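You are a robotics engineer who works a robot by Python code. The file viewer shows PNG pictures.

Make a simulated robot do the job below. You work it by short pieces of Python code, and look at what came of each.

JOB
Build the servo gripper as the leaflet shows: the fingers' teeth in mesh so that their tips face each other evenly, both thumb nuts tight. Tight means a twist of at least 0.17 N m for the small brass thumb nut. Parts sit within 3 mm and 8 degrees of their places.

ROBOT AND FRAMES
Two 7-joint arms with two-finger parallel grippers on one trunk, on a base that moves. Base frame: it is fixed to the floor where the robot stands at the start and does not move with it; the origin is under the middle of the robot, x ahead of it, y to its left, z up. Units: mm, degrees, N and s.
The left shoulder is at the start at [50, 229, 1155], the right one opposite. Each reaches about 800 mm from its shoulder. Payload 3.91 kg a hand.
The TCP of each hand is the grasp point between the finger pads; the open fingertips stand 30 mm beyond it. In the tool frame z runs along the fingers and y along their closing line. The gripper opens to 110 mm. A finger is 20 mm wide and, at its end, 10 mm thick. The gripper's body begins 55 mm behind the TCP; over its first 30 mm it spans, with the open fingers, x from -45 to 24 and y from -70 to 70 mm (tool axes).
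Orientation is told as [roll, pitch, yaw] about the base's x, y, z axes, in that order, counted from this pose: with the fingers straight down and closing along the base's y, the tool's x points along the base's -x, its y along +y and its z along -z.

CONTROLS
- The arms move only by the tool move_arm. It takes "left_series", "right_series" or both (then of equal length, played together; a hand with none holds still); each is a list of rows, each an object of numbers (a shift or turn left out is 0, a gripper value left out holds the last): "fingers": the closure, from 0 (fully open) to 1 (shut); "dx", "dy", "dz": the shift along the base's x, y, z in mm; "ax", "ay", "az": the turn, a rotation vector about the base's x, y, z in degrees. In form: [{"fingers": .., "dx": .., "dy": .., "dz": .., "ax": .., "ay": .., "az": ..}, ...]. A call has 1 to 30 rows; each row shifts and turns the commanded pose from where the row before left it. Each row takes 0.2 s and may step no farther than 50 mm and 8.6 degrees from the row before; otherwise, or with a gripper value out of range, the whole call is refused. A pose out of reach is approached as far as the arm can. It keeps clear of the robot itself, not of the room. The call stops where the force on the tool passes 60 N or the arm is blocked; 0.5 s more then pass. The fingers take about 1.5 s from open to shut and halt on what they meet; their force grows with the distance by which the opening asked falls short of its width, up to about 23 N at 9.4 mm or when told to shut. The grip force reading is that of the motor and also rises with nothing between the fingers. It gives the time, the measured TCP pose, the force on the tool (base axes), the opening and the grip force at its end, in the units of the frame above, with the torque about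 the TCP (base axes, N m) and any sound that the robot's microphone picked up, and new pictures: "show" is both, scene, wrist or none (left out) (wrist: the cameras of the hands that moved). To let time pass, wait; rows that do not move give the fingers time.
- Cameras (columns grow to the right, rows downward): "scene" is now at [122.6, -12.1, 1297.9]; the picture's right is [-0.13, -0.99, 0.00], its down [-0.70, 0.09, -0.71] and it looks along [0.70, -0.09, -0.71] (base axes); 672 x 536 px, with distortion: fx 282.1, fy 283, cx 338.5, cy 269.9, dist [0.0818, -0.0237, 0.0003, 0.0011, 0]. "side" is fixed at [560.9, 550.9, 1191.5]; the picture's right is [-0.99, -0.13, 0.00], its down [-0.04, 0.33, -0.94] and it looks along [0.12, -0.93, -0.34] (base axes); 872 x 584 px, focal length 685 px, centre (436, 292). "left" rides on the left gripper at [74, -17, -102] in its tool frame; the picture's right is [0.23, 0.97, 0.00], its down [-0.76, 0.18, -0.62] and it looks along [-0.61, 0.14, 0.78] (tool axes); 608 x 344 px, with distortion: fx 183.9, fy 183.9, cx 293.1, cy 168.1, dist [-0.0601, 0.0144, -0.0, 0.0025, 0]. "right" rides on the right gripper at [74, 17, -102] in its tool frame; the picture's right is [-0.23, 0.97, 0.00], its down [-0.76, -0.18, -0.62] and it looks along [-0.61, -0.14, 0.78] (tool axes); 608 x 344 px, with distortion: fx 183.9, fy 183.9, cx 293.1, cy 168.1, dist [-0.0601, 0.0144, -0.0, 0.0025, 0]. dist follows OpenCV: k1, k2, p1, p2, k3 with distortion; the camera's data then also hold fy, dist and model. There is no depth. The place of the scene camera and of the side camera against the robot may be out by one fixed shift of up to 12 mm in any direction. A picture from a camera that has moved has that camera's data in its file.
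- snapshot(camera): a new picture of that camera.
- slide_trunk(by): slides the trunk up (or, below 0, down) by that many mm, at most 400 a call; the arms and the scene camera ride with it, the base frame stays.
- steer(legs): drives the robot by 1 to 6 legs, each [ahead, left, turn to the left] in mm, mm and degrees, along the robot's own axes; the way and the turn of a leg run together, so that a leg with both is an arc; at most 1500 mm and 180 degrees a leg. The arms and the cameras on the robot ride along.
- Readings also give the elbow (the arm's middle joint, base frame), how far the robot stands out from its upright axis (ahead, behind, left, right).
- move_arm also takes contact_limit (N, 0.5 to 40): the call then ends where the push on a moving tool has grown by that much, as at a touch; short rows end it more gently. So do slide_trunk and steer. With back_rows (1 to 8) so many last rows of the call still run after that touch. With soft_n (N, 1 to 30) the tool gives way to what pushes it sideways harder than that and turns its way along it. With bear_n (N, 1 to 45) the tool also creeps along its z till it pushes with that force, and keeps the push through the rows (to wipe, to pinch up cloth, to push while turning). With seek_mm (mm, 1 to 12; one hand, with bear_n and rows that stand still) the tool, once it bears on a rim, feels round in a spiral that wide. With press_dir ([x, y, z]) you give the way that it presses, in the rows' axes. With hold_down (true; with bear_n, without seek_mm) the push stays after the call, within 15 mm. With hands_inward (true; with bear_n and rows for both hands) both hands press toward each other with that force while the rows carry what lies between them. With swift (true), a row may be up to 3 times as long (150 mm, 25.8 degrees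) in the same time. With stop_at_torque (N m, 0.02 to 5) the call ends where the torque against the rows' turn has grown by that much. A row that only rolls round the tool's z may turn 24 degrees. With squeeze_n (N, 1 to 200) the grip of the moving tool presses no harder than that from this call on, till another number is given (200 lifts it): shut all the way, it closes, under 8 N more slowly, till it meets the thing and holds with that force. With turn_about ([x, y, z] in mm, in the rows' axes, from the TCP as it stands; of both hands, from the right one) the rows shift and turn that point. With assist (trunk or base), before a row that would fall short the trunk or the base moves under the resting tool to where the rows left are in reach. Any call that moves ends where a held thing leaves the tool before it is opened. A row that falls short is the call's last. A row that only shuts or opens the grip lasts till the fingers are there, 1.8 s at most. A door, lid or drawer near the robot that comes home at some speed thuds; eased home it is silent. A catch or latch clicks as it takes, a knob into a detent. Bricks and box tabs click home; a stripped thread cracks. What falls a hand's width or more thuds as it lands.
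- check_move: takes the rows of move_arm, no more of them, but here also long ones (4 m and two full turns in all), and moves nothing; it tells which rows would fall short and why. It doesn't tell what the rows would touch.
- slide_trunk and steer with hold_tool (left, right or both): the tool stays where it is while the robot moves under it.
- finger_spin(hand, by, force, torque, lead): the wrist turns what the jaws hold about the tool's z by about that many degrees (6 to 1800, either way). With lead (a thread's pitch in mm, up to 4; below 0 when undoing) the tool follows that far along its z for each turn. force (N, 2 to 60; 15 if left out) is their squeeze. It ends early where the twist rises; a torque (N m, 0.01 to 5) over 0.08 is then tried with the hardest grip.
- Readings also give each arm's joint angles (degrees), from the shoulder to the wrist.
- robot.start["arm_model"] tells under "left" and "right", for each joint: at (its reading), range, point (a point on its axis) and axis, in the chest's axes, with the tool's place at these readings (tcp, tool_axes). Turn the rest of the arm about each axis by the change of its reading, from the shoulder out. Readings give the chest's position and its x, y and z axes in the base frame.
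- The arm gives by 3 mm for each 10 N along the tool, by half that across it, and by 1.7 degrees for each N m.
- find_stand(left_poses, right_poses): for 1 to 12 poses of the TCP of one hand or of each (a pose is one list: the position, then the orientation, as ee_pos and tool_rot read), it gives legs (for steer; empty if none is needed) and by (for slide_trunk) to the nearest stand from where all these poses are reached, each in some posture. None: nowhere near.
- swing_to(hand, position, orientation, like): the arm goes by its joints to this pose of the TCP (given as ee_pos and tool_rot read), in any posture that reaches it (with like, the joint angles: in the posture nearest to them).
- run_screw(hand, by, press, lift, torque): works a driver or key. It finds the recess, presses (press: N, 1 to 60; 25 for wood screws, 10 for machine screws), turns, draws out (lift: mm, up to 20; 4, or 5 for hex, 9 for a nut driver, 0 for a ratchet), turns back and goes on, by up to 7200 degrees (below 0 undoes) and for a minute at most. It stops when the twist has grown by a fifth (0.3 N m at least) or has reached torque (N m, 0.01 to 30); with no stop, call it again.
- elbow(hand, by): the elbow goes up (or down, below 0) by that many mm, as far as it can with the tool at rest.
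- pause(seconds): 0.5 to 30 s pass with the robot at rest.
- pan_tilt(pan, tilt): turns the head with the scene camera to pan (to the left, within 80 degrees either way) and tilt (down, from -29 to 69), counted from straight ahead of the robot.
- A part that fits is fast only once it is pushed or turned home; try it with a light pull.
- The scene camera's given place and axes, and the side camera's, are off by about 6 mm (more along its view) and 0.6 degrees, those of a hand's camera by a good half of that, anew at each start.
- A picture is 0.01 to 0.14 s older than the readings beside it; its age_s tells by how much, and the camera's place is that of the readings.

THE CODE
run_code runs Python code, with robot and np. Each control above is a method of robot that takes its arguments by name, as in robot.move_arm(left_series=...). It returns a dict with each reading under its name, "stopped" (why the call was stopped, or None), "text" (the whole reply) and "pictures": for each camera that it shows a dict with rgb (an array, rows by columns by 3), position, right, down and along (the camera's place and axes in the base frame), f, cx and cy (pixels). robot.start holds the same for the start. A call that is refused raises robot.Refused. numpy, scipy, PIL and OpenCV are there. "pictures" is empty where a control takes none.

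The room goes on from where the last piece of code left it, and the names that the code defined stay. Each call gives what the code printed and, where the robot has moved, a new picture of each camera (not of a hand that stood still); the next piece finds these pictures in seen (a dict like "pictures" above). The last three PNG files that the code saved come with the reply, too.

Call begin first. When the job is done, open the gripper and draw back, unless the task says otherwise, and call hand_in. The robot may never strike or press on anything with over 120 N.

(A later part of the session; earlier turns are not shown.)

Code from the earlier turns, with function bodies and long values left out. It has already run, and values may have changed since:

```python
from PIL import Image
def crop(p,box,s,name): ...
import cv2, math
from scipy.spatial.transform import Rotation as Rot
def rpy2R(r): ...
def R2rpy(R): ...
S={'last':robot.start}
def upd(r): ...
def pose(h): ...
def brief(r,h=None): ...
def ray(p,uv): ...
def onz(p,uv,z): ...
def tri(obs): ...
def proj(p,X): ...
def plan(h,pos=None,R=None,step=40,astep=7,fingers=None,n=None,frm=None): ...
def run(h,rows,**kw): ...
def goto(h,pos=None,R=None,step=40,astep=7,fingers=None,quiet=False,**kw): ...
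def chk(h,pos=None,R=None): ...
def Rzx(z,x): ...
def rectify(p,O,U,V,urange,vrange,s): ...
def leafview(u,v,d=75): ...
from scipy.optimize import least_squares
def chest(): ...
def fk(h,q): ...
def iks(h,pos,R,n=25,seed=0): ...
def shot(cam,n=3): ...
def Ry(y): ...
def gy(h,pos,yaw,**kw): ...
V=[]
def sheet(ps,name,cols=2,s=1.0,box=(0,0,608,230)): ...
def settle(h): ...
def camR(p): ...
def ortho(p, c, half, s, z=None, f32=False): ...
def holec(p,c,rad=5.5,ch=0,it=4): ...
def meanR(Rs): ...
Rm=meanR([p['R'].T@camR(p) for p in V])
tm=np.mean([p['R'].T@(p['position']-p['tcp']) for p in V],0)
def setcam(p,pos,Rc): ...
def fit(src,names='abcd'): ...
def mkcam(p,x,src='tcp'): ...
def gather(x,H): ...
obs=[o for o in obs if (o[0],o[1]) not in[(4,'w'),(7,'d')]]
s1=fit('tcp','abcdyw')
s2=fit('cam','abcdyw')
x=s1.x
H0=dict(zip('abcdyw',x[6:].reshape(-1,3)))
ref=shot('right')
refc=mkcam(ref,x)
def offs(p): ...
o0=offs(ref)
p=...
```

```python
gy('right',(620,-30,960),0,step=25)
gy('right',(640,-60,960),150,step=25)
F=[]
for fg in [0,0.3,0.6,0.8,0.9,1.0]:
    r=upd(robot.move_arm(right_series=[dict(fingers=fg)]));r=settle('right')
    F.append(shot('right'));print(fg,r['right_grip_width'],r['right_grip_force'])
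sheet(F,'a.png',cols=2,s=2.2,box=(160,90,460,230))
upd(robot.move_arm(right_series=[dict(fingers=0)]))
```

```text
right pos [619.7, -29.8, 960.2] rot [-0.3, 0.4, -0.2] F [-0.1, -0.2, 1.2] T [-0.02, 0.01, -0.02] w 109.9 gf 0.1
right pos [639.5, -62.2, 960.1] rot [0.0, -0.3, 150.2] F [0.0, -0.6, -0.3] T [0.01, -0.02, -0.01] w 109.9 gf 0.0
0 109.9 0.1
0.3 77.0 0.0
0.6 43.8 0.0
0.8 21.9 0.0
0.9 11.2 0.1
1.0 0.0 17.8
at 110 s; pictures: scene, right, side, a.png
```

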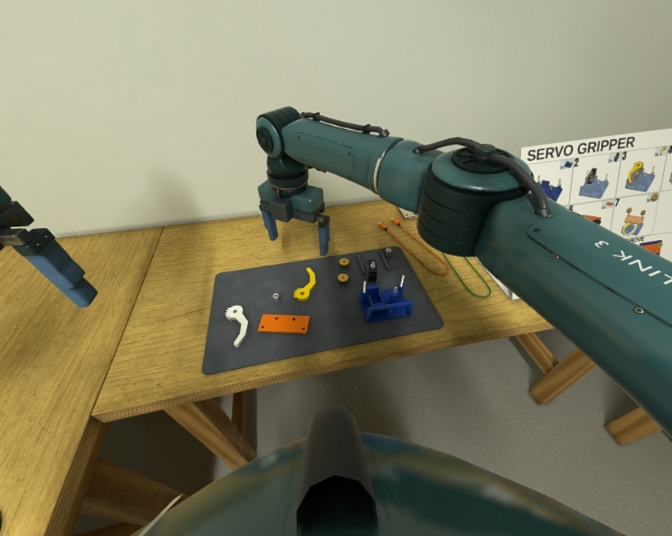

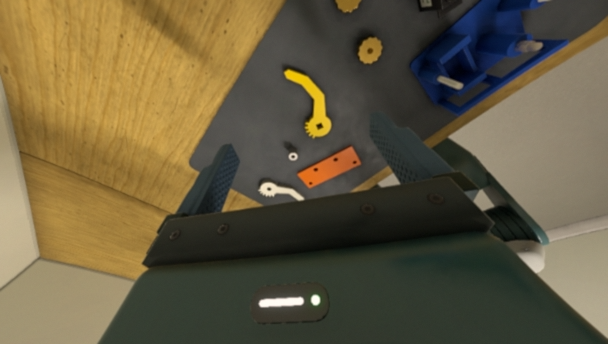

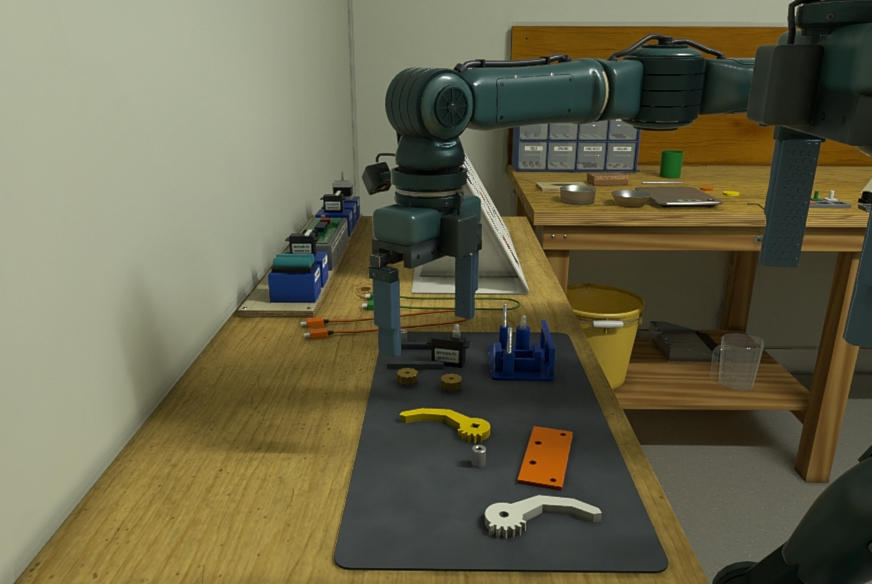

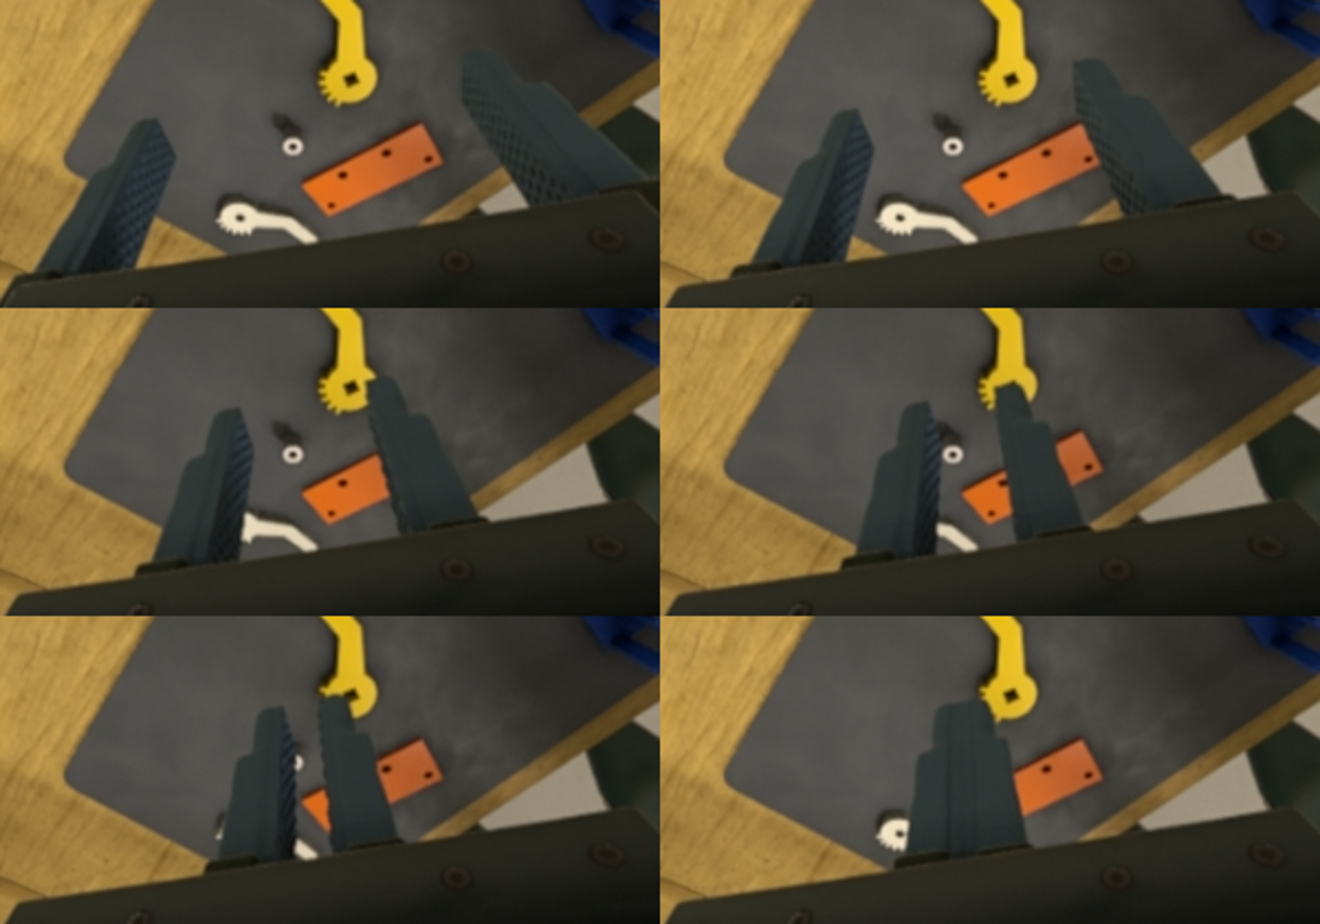

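```python
gy('right',(660,-130,1050),0,step=25)
F=[]
for fg in [0,0.3,0.6,0.8,0.9,1.0]:
    r=upd(robot.move_arm(right_series=[dict(fingers=fg)]));r=settle('right')
    F.append(shot('right'))
upd(robot.move_arm(right_series=[dict(fingers=0)]))
xm=(s1.x[:6]+s2.x[:6])/2;print(xm)
def toolcam(p,x):
    return setcam(p,tm+x[:3],Rm@Rot.from_rotvec(x[3:6],degrees=True).as_matrix())
def zoom(p,box,s,lines=[],pts=[],gain=1.0):
    im=p['rgb'][box[1]:box[3],box[0]:box[2]]
    if gain!=1: im=np.clip(255*(im/255.)**(1/gain),0,255).astype(np.uint8)
    im=cv2.resize(im,None,fx=s,fy=s,interpolation=cv2.INTER_CUBIC)
    T=lambda q:((np.array(q)-np.array(box[:2])+0.5)*s-0.5)
    for L in lines:
        col=(255,0,255)
        if isinstance(L,tuple): L,col=L
        q=(T(proj(p,L))*16).astype(np.int32);cv2.polylines(im,[q],False,col,1,cv2.LINE_AA,4)
    for X in pts:
        q=T(proj(p,X)[0]);cv2.drawMarker(im,(int(round(q[0])),int(round(q[1]))),(255,0,0),cv2.MARKER_CROSS,9,1)
    return im
def fl(w):
    return [np.array([[10,s*w/2,-30],[10,s*w/2,30],[-10,s*w/2,30],[-10,s*w/2,-30]]) for s in(1,-1)]+[np.array([[10,s*w/2,30],[10,s*(w/2+10),30]]) for s in(1,-1)]
ims=[zoom(toolcam(p,xm),(200,100,410,190),3,fl(p['w'])) for p in F]
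sheet(ims,'a.png',cols=2,box=(0,0,630,270))
Image.fromarray(zoom(toolcam(F[2],xm),(245,110,365,185),10,fl(F[2]['w']),gain=1.5)).save('b.png')
```

```text
right pos [658.9, -126.3, 1050.0] rot [0.1, 0.1, -0.3] F [0.3, -0.1, 0.5] T [0.0, -0.02, 0.01] w 110.0 gf 0.2
[ 1.14767604 -4.11017211 -1.74808831 -0.04139462 -0.08391474  0.12068414]
at 126 s; pictures: scene, right, side, a.png, b.png
```

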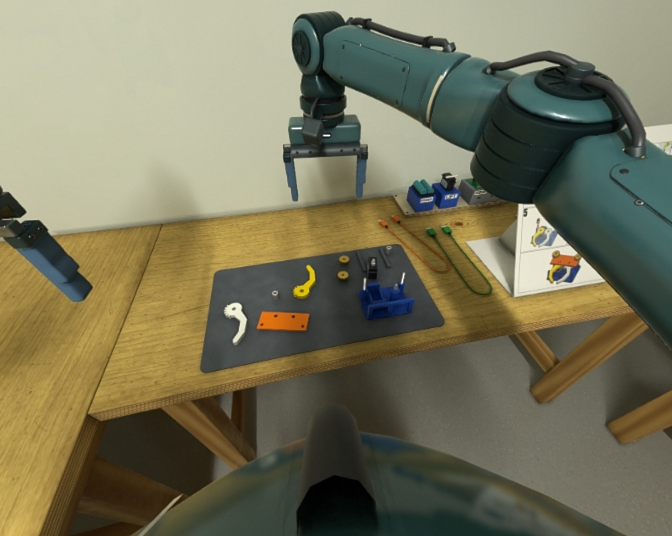

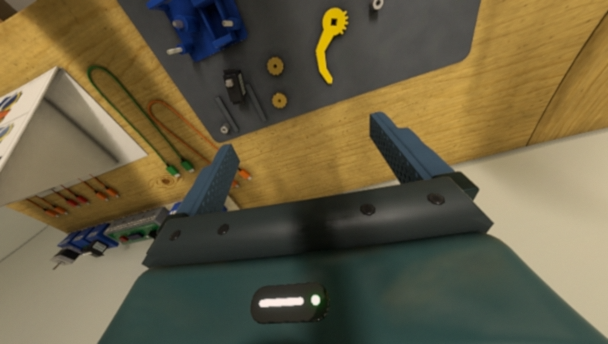

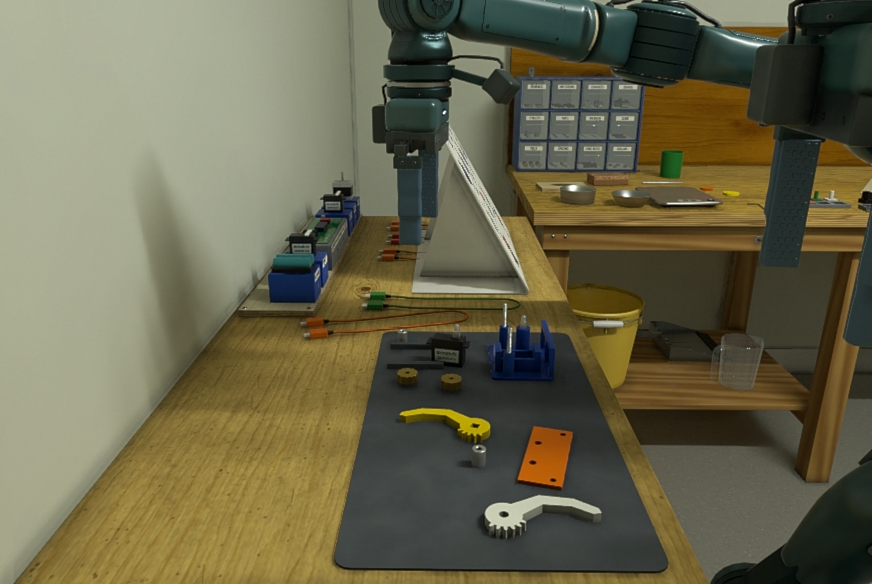

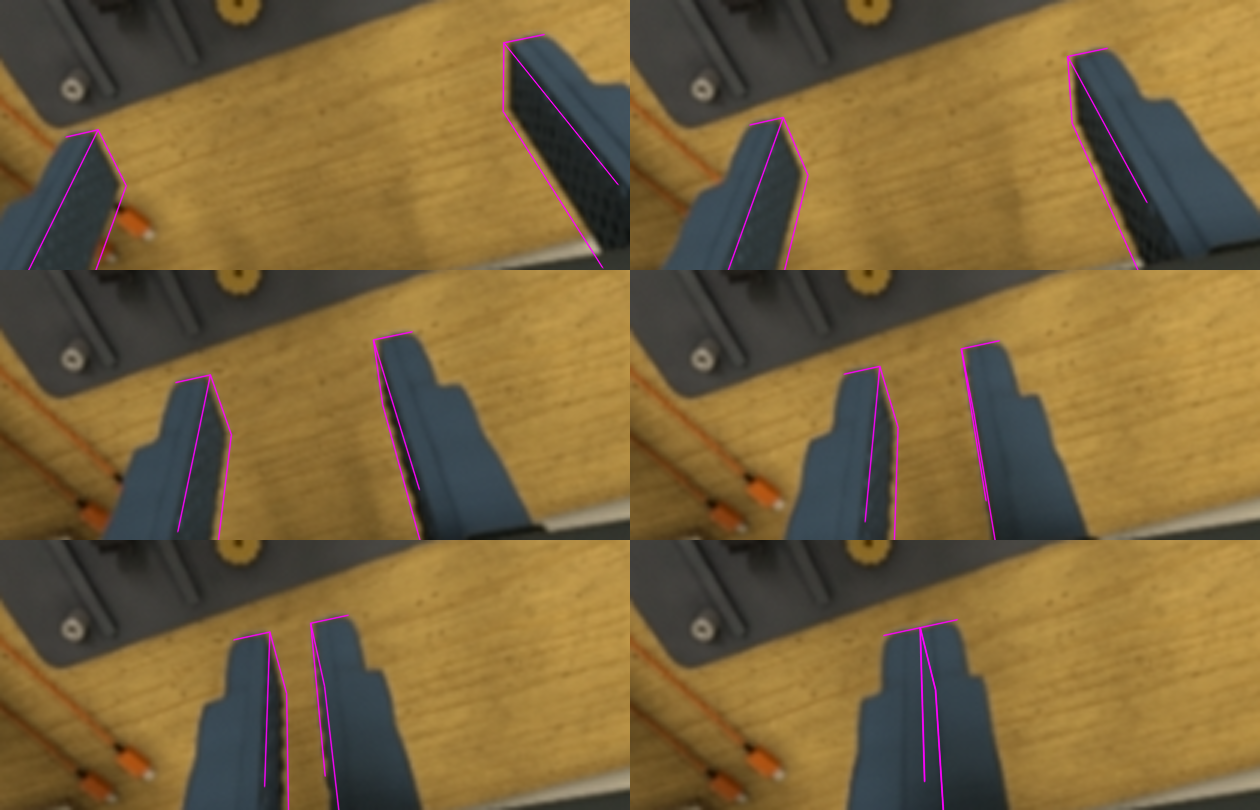

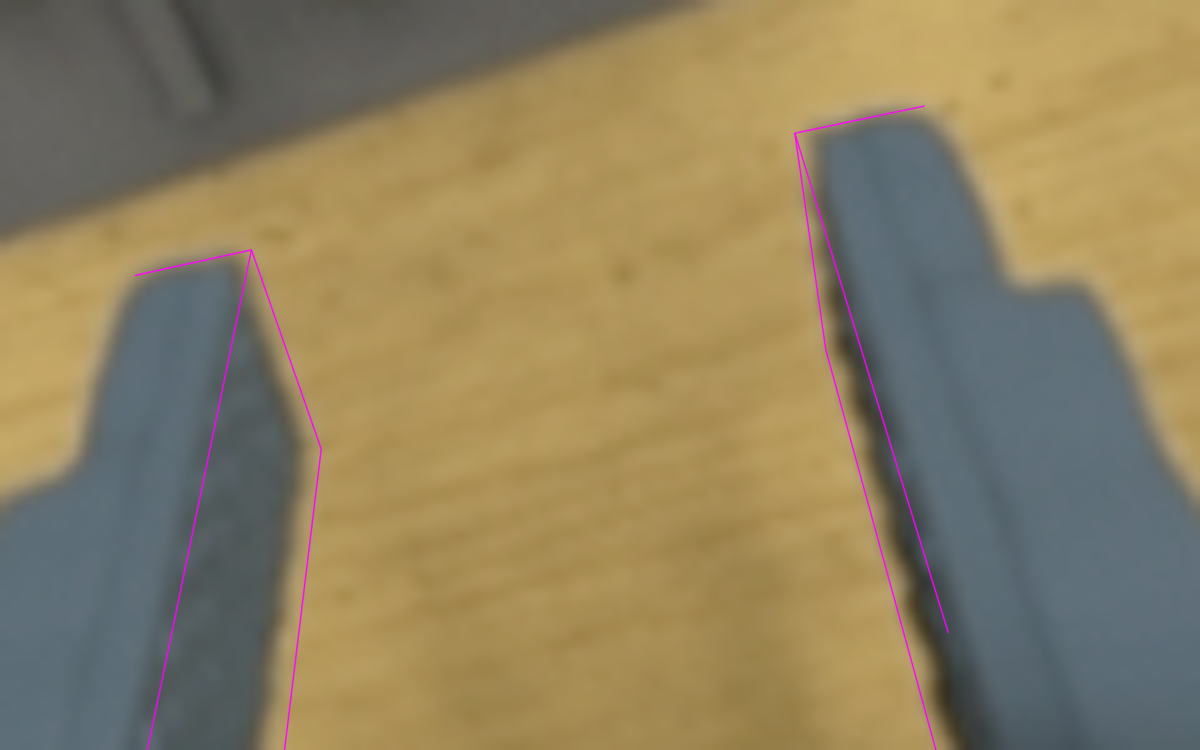

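```python
XM={'right':xm};RM={'right':Rm};TM={'right':tm}
def cal(p):
    h=p['cam']
    if h not in XM: return p
    x=XM[h];R2=camR(p)@RM[h].T;t2=p['position']-R2@TM[h]
    Rr=meanR([p['R'],p['R'],R2]);
    t=(0.55*p['tcp']+0.45*t2)
    q=setcam(p,t+Rr@(TM[h]+x[:3]),Rr@RM[h]@Rot.from_rotvec(x[3:6],degrees=True).as_matrix())
    q['tcp0']=p['tcp'];q['tcp']=t;q['R']=Rr;return q
def look(h='right',n=2):
    upd(robot.pause(seconds=0.5));return cal(shot(h,n))
B=[]
for pos,yaw in [((600,-250,945),0),((650,-260,945),0),((570,-250,945),60),((560,-225,945),90),((545,-245,945),150),((500,-250,945),180),((570,-250,945),-45),((560,-290,945),-90)]:
    r=gy('right',pos,yaw,step=25);B.append(look())
sheet(B,'a.png',cols=2,s=1.2,box=(0,0,608,200))
```

```text
right pos [599.7, -251.8, 946.7] rot [-0.2, 0.1, 0.3] F [0.3, -0.1, -0.2] T [-0.01, 0.02, 0.01] w 110.0 gf 0.0
right pos [651.6, -259.6, 942.8] rot [-0.1, -0.2, 0.1] F [0.0, -0.3, -0.4] T [0.01, 0.01, -0.02] w 110.0 gf 0.0
right pos [571.0, -252.8, 945.7] rot [0.3, 0.0, 60.1] F [-0.8, -0.8, -0.6] T [0.0, 0.02, 0.03] w 110.0 gf 0.0
right pos [557.2, -223.1, 944.7] rot [-0.1, -0.1, 90.2] F [-0.3, 0.8, 0.0] T [-0.02, -0.03, 0.01] w 110.0 gf 0.2
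right pos [546.5, -245.3, 944.1] rot [-0.3, 0.0, 150.1] F [0.2, 0.0, 0.0] T [0.01, 0.01, 0.02] w 110.0 gf 0.1
right pos [497.5, -249.6, 945.0] rot [-0.1, 0.3, 179.7] F [-0.2, 0.2, 0.1] T [-0.01, 0.03, 0.02] w 110.0 gf 0.1
right pos [530.2, -250.7, 946.4] rot [0.2, 0.2, -125.7] F [-0.2, -0.3, 1.0] T [0.0, 0.01, 0.02] w 110.0 gf 0.0
right pos [530.0, -250.8, 946.1] rot [0.2, 0.2, -125.8] F [0.0, -0.8, -0.9] T [0.02, -0.02, 0.02] w 110.0 gf 0.0
at 142 s; pictures: scene, right, side, a.png
```

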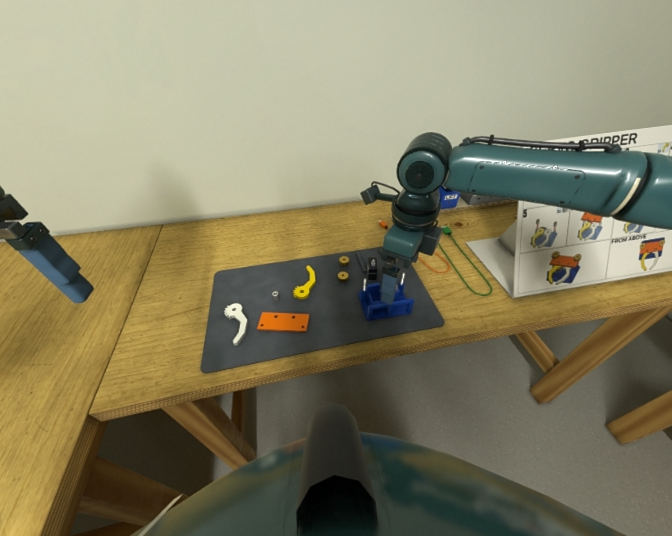

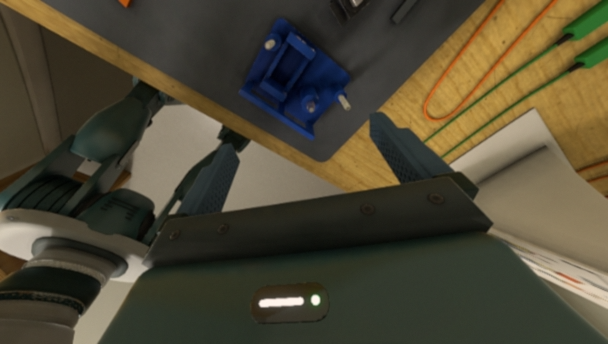

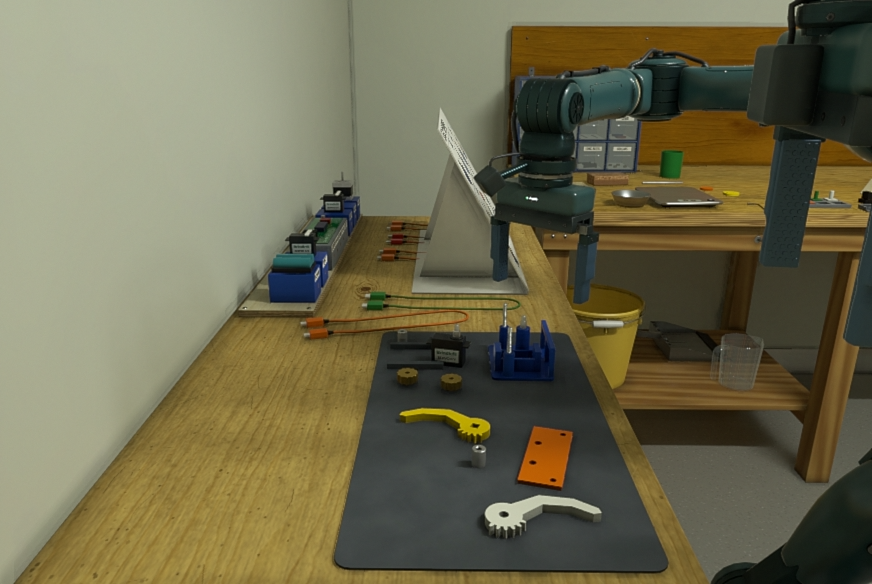

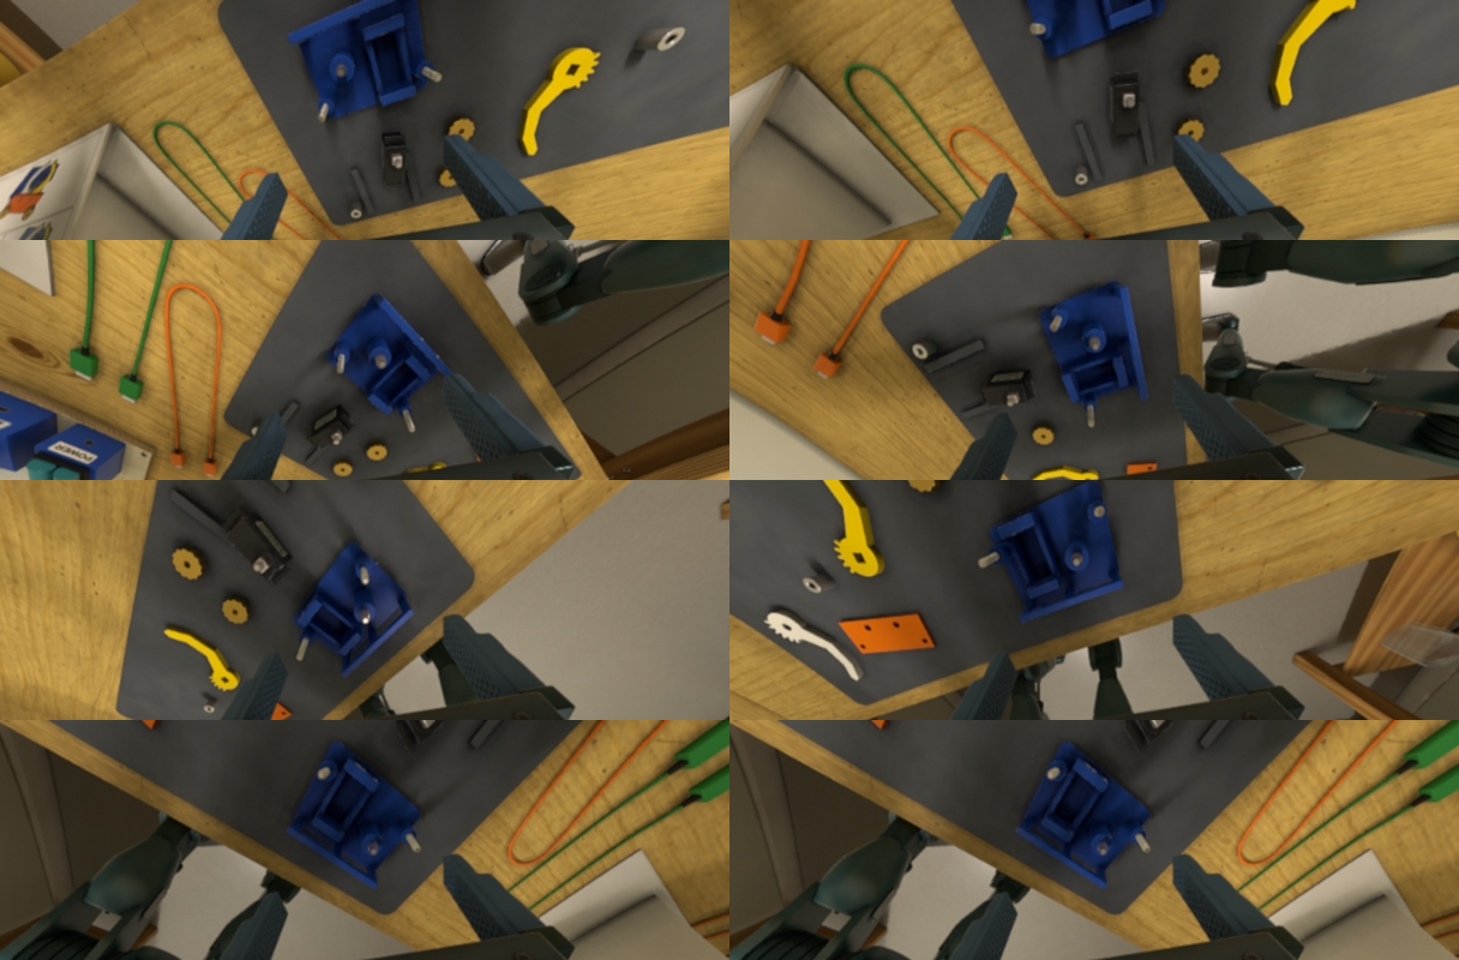

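```python
YR={'right':-115,'left':-115}
def yawof(h):
    y=R2rpy(pose(h)[1])[2];return (y-YR[h])%360+YR[h]
def gy(h,pos,yaw,step=25,astep=8,fingers=None,quiet=False,**kw):
    p0,Rc=pose(h);y0=yawof(h);p1=p0 if pos is None else np.array(pos,float)
    if yaw is None: yaw=y0
    if abs(yaw-y0)>100:
        rows=plan(h,(p0+p1)/2,Ry((y0+yaw)/2),step,astep,fingers)+plan(h,p1,Ry(yaw),step,astep,fingers,frm=((p0+p1)/2,Ry((y0+yaw)/2)))
    else: rows=plan(h,p1,Ry(yaw),step,astep,fingers)
    r=run(h,rows,**kw)
    if not quiet or r['stopped']: brief(r,h)
    if 'out of reach' in r['text']: print([l for l in r['text'].split('\n') if 'reach' in l])
    return r
gy('right',(570,-250,945),-60);B[6]=look()
gy('right',(565,-275,945),-90);B[7]=look()
def around(p,X,half,s,gain=1.4,**kw):
    u,v=proj(p,X)[0];u=int(round(u));v=int(round(v))
    q=dict(p);pad=200
    q['rgb']=cv2.copyMakeBorder(p['rgb'],pad,pad,pad,pad,cv2.BORDER_CONSTANT);q['cx']=p['cx']+pad;q['cy']=p['cy']+pad
    hx,hy=(half,half) if np.isscalar(half) else half
    im=zoom(q,(u-hx+pad,v-hy+pad,u+hx+pad,v+hy+pad),s,gain=gain,**kw)
    cv2.putText(im,f'{u-hx},{v-hy} x{s}',(3,14),cv2.FONT_HERSHEY_SIMPLEX,0.45,(255,255,255),1)
    return im
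def grid(ims,cols,name):
    ims=list(ims)
    while len(ims)%cols: ims.append(np.zeros_like(ims[0]))
    Image.fromarray(np.vstack([np.hstack(ims[i:i+cols]) for i in range(0,len(ims),cols)])).save(name)
grid([around(B[i],(548,-245,850),(70,55),5) for i in(0,2,3,4)],2,'a.png')
grid([around(B[i],(548,-245,850),(70,55),5) for i in(5,6,7)],2,'b.png')
```

```text
right pos [570.6, -250.2, 944.7] rot [0.0, -0.1, -59.7] F [-0.1, 0.0, -0.1] T [0.0, -0.01, -0.02] w 110.0 gf 0.0
right pos [564.8, -274.3, 944.3] rot [0.1, -0.1, -90.2] F [-0.5, 0.0, 0.1] T [0.01, 0.01, 0.02] w 110.0 gf 0.1
at 153 s; pictures: scene, right, side, a.png, b.png
```

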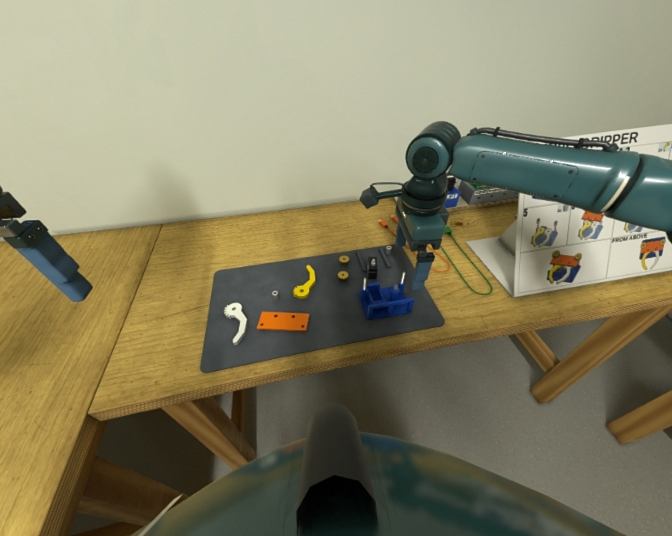

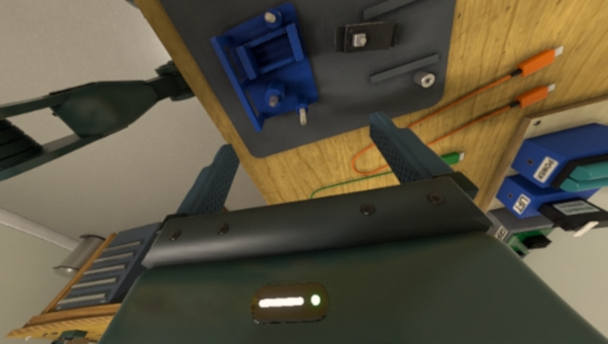

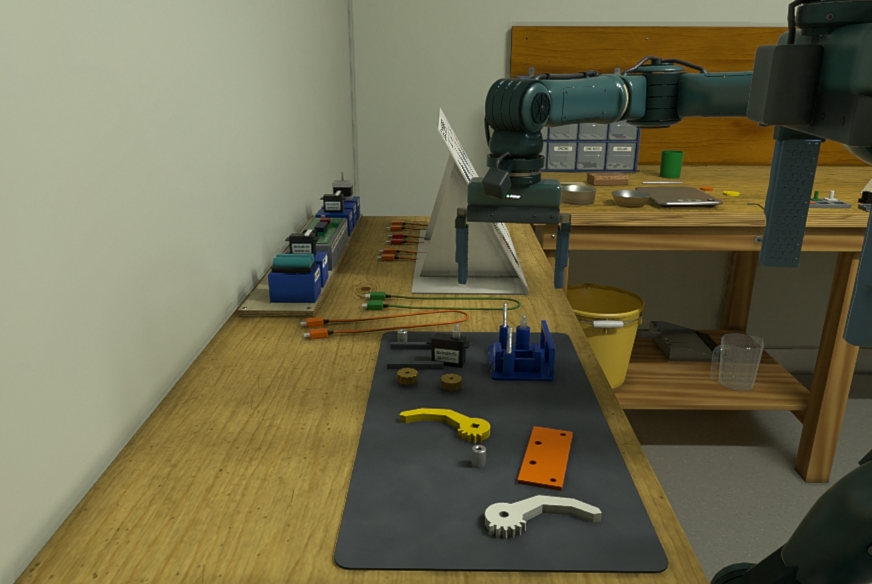

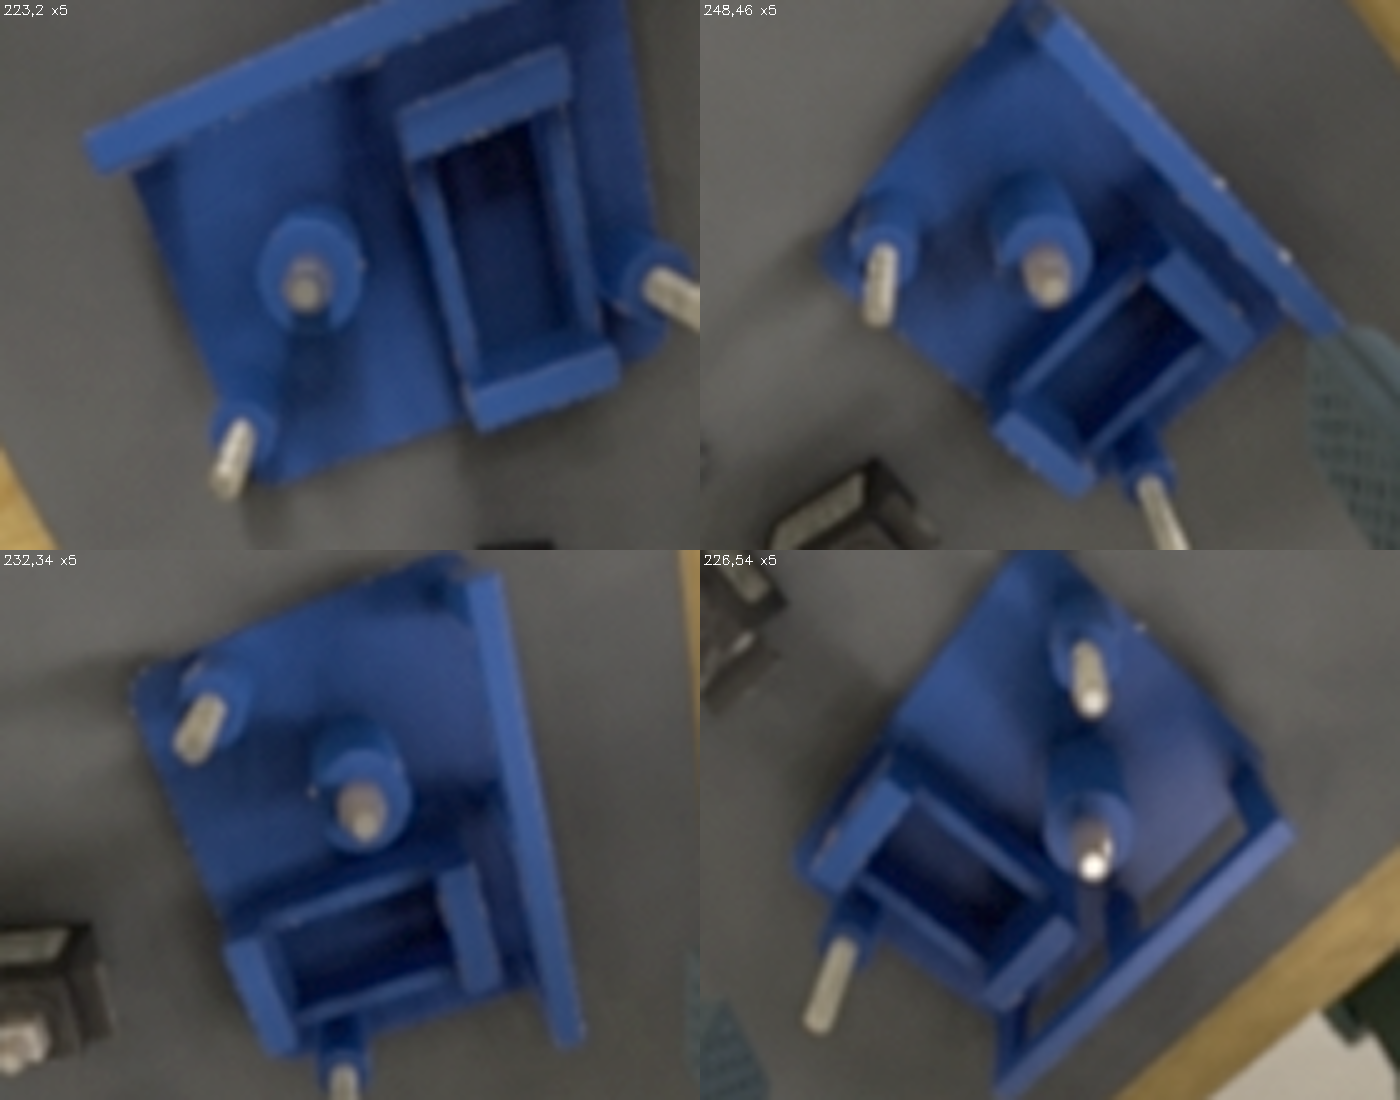

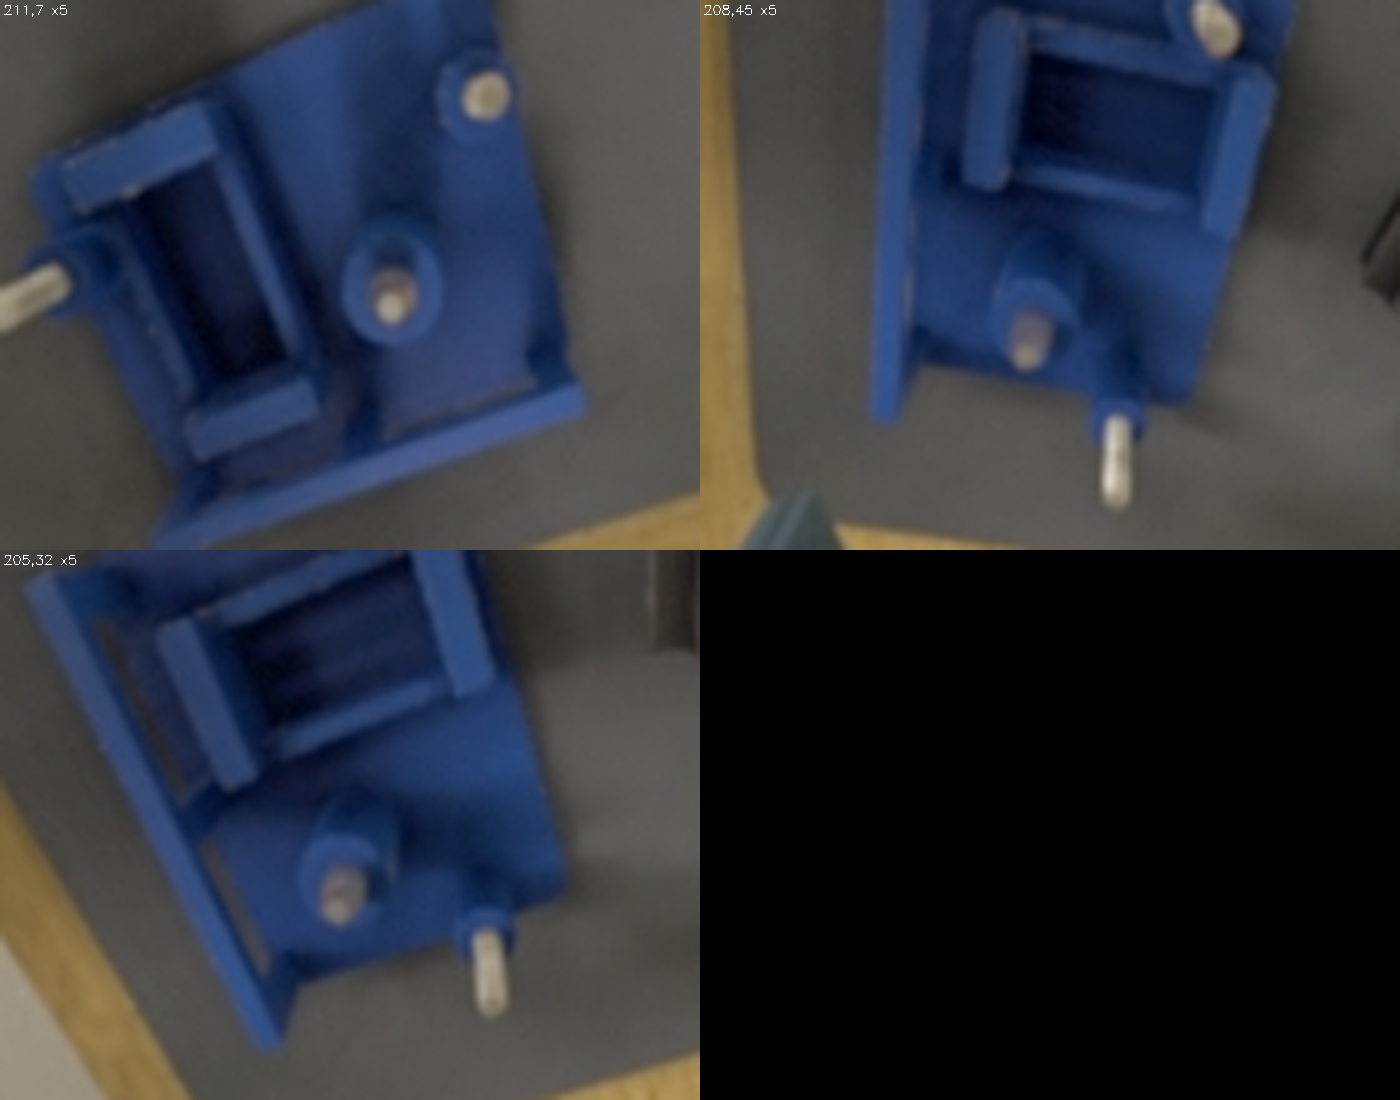

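```python
def C(org,s,d): return {k:(org[0]+(u+0.5)/s-0.5,org[1]+(v+0.5)/s-0.5) for k,(u,v) in d.items()}
OB={0:C((223,2),5,dict(PR=(226,484),PIN=(305,290),BOSS=(310,276),Fop=(398,110),Fip=(408,160),Foq=(566,47),Fiq=(573,100),Bip=(472,390),Bop=(482,432),Biq=(612,342),Boq=(621,385),WRo=(83,135),WRi=(98,176))),
2:C((248,46),5,dict(PR=(177,312),PIN=(350,288),BOSS=(345,258),Fop=(472,251),Fip=(446,273),Foq=(556,333),Fiq=(530,356),Bip=(315,412),Bop=(293,436),Biq=(395,480),Boq=(375,500),WRo=(352,15),WRi=(330,37))),
3:C((232,34),5,dict(PR=(192,197),PIN=(362,272),BOSS=(361,252),Fop=(474,314),Fip=(438,322),Foq=(501,436),Fiq=(467,444),Bip=(258,384),Bop=(225,393),Biq=(298,500),Boq=(268,508),WRo=(500,22),WRi=(466,28),WLo=(585,493),WLi=(555,498))),
4:C((226,54),5,dict(PR=(392,152),PL=(118,470),PIN=(393,317),BOSS=(388,283),Bop=(188,225),Bip=(215,247),Boq=(105,323),Biq=(133,343),Fip=(355,368),Fop=(378,388),Fiq=(283,443),Foq=(305,462))),
5:C((211,7),5,dict(PR=(487,96),PIN=(390,304),BOSS=(391,288),Bop=(203,102),Bip=(218,153),Boq=(60,165),Biq=(79,213),Fip=(308,376),Fop=(322,413),Fiq=(183,422),Foq=(198,460),WRi=(578,378),WRo=(587,413))),
6:C((208,45),5,dict(PR=(416,496),PL=(520,38),PIN=(327,352),BOSS=(333,318),Fop=(263,184),Fip=(306,192),Foq=(279,10),Fiq=(324,15),Bip=(500,228),Bop=(540,236),Biq=(533,70),Boq=(575,80),WRo=(170,420),WRi=(200,424))),
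7:C((205,32),5,dict(PR=(492,453),PIN=(340,358),BOSS=(345,322),Foq=(156,78),Fiq=(193,63),Fop=(226,240),Fip=(260,227),Bip=(458,146),Bop=(496,133),WRo=(262,502),WLo=(22,32)))}
def perturb(p,d):
    # d: shift(3), rotvec deg(3) about the tcp (or the camera if it has none)
    Rr=Rot.from_rotvec(d[3:],degrees=True).as_matrix();c=p.get('tcp',p['position'])
    q=setcam(p,c+d[:3]+Rr@(p['position']-c),Rr@camR(p))
    if 'tcp' in p: q['tcp']=p['tcp']+d[:3];q['R']=Rr@p['R']
    return q
def BA(views,OB,sp=0.55,sr=0.15,spx=0.4):
    ids=list(OB);names=sorted({n for o in OB.values() for n in o if sum(n in oo for oo in OB.values())>1})
    X0=np.array([tri([(views[i],OB[i][n]) for i in ids if n in OB[i]])[0] for n in names])
    def f(x):
        X=x[:3*len(names)].reshape(-1,3);D=x[3*len(names):].reshape(-1,6);out=[]
        for k,i in enumerate(ids):
            p=perturb(views[i],D[k]);ns=[n for n in OB[i] if n in names]
            out.append(((proj(p,X[[names.index(n) for n in ns]])-np.array([OB[i][n] for n in ns]))/spx).ravel())
            out.append(np.r_[D[k,:3]/sp,D[k,3:]/sr])
        return np.concatenate(out)
    s=least_squares(f,np.r_[X0.ravel(),np.zeros(6*len(ids))],loss='soft_l1')
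    X=s.x[:3*len(names)].reshape(-1,3);D=s.x[3*len(names):].reshape(-1,6)
    print('rms',np.sqrt(np.mean(s.fun**2)).round(2));print(D.round(2))
    return dict(zip(names,X)),{i:perturb(views[i],D[k]) for k,i in enumerate(ids)}
PT,BV=BA(B,OB)
for n,v in PT.items(): print(n,v.round(1))
grid([around(B[i],(620,-240,845),(45,40),5,gain=1.8) for i in(0,1,2,3,4,7)],3,'a.png')
```

```text
rms 0.93
[[ 0.2  -0.16 -0.17 -0.03 -0.    0.07]
 [-0.3   0.1  -0.18 -0.07  0.05 -0.25]
 [ 0.07  0.02 -0.02  0.01 -0.05  0.04]
 [ 0.28  0.04 -0.25  0.03 -0.04  0.09]
 [ 0.04  0.11  0.83  0.07 -0.14 -0.02]
 [-0.41 -0.13 -0.07 -0.01  0.05 -0.03]
 [ 0.04  0.01  0.21  0.01  0.06  0.02]]
BOSS [ 545.4 -251.9  858.7]
Bip [ 573.7 -226.8  849.3]
Biq [ 571.2 -197.5  848.5]
Bop [ 581.6 -226.4  849.4]
Boq [ 579.1 -196.8  848.8]
Fip [ 532.6 -231.5  849.8]
Fiq [ 529.8 -201.7  847.1]
Fop [ 525.2 -232.   850.8]
Foq [ 522.  -202.3  847.8]
PIN [ 545.6 -252.4  876.2]
PL [ 562.  -190.7  885.1]
PR [ 570.3 -273.3  885.4]
WLo [ 506.2 -190.1  860.3]
WRi [ 521.8 -284.1  859.5]
WRo [ 516.  -283.9  862. ]
at 153 s; pictures: a.png
```

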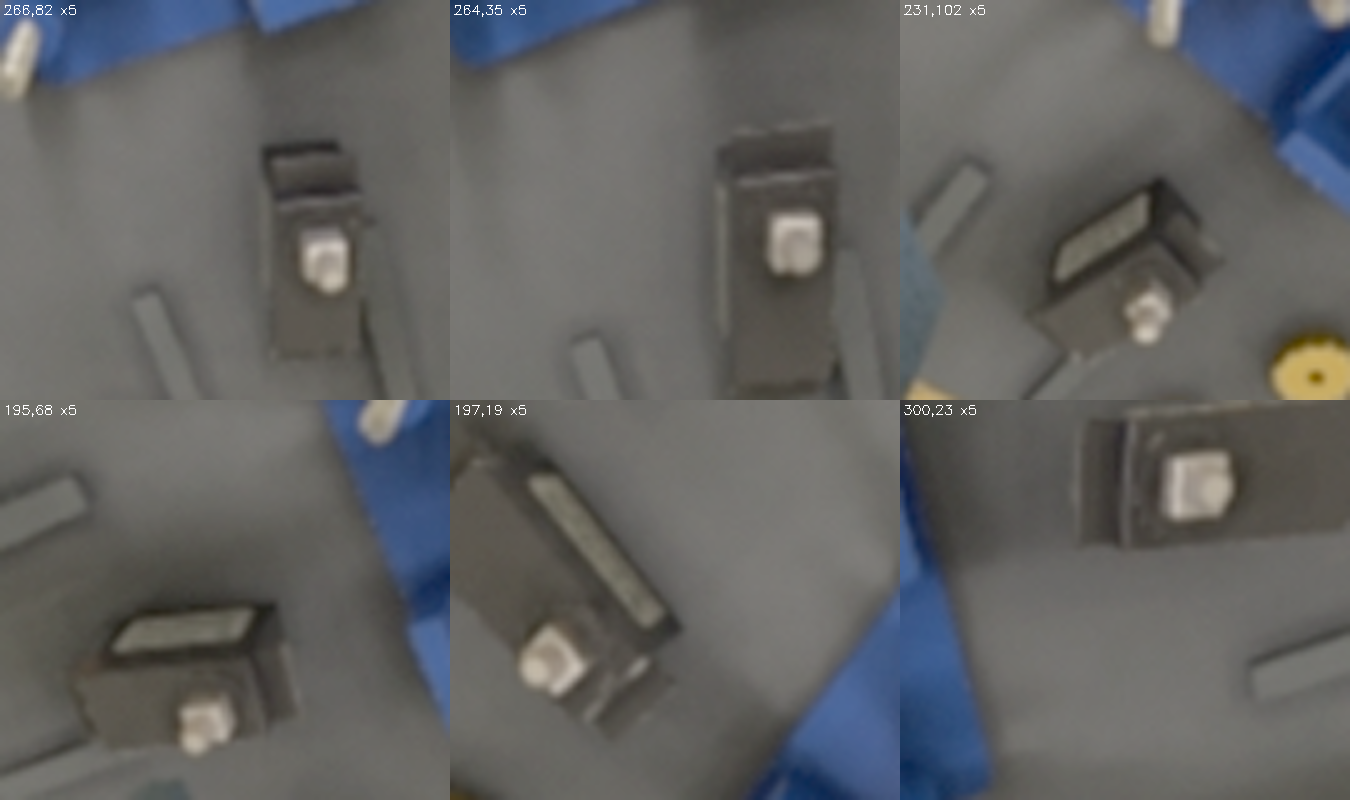

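```python
sh=tri([(BV[0],C((266,82),5,dict(a=(327,275)))['a']),(BV[2],C((231,102),5,dict(a=(245,326)))['a']),(BV[3],C((195,68),5,dict(a=(196,340)))['a']),(BV[4],C((197,19),5,dict(a=(85,272)))['a']),(BV[7],C((300,23),5,dict(a=(315,88)))['a'])]);print(sh)
SV=[]
for pos,yaw in [((640,-245,925),20),((665,-240,915),20),((630,-225,925),95),((620,-275,925),-70)]:
    gy('right',pos,yaw);SV.append(look(n=4))
grid([around(p,(620,-248,850),(55,45),6,gain=1.8) for p in SV],2,'a.png')
sd=shot('side',4)
Image.fromarray(zoom(sd,(380,295,570,395),7,gain=1.5)).save('b.png')
```

```text
(array([ 629.34348005, -221.11440383,  871.5695932 ]), [0.54, 0.95, 0.33, 1.07, 0.18])
right pos [638.4, -244.7, 926.0] rot [0.0, 0.3, 20.4] F [-0.2, 0.7, 0.3] T [-0.03, 0.0, -0.02] w 110.0 gf 0.1
right pos [664.8, -241.6, 914.5] rot [0.0, 0.0, 19.6] F [-0.4, 1.3, 0.3] T [0.02, 0.02, -0.01] w 110.0 gf 0.1
right pos [630.9, -224.0, 926.0] rot [0.2, 0.0, 95.2] F [0.0, -0.3, 0.4] T [0.03, 0.0, -0.01] w 110.0 gf 0.1
right pos [619.9, -276.0, 924.5] rot [-0.2, -0.1, -70.0] F [-1.0, -0.4, -0.7] T [0.01, 0.03, 0.02] w 110.0 gf 0.0
at 166 s; pictures: scene, right, side, a.png, b.png
```

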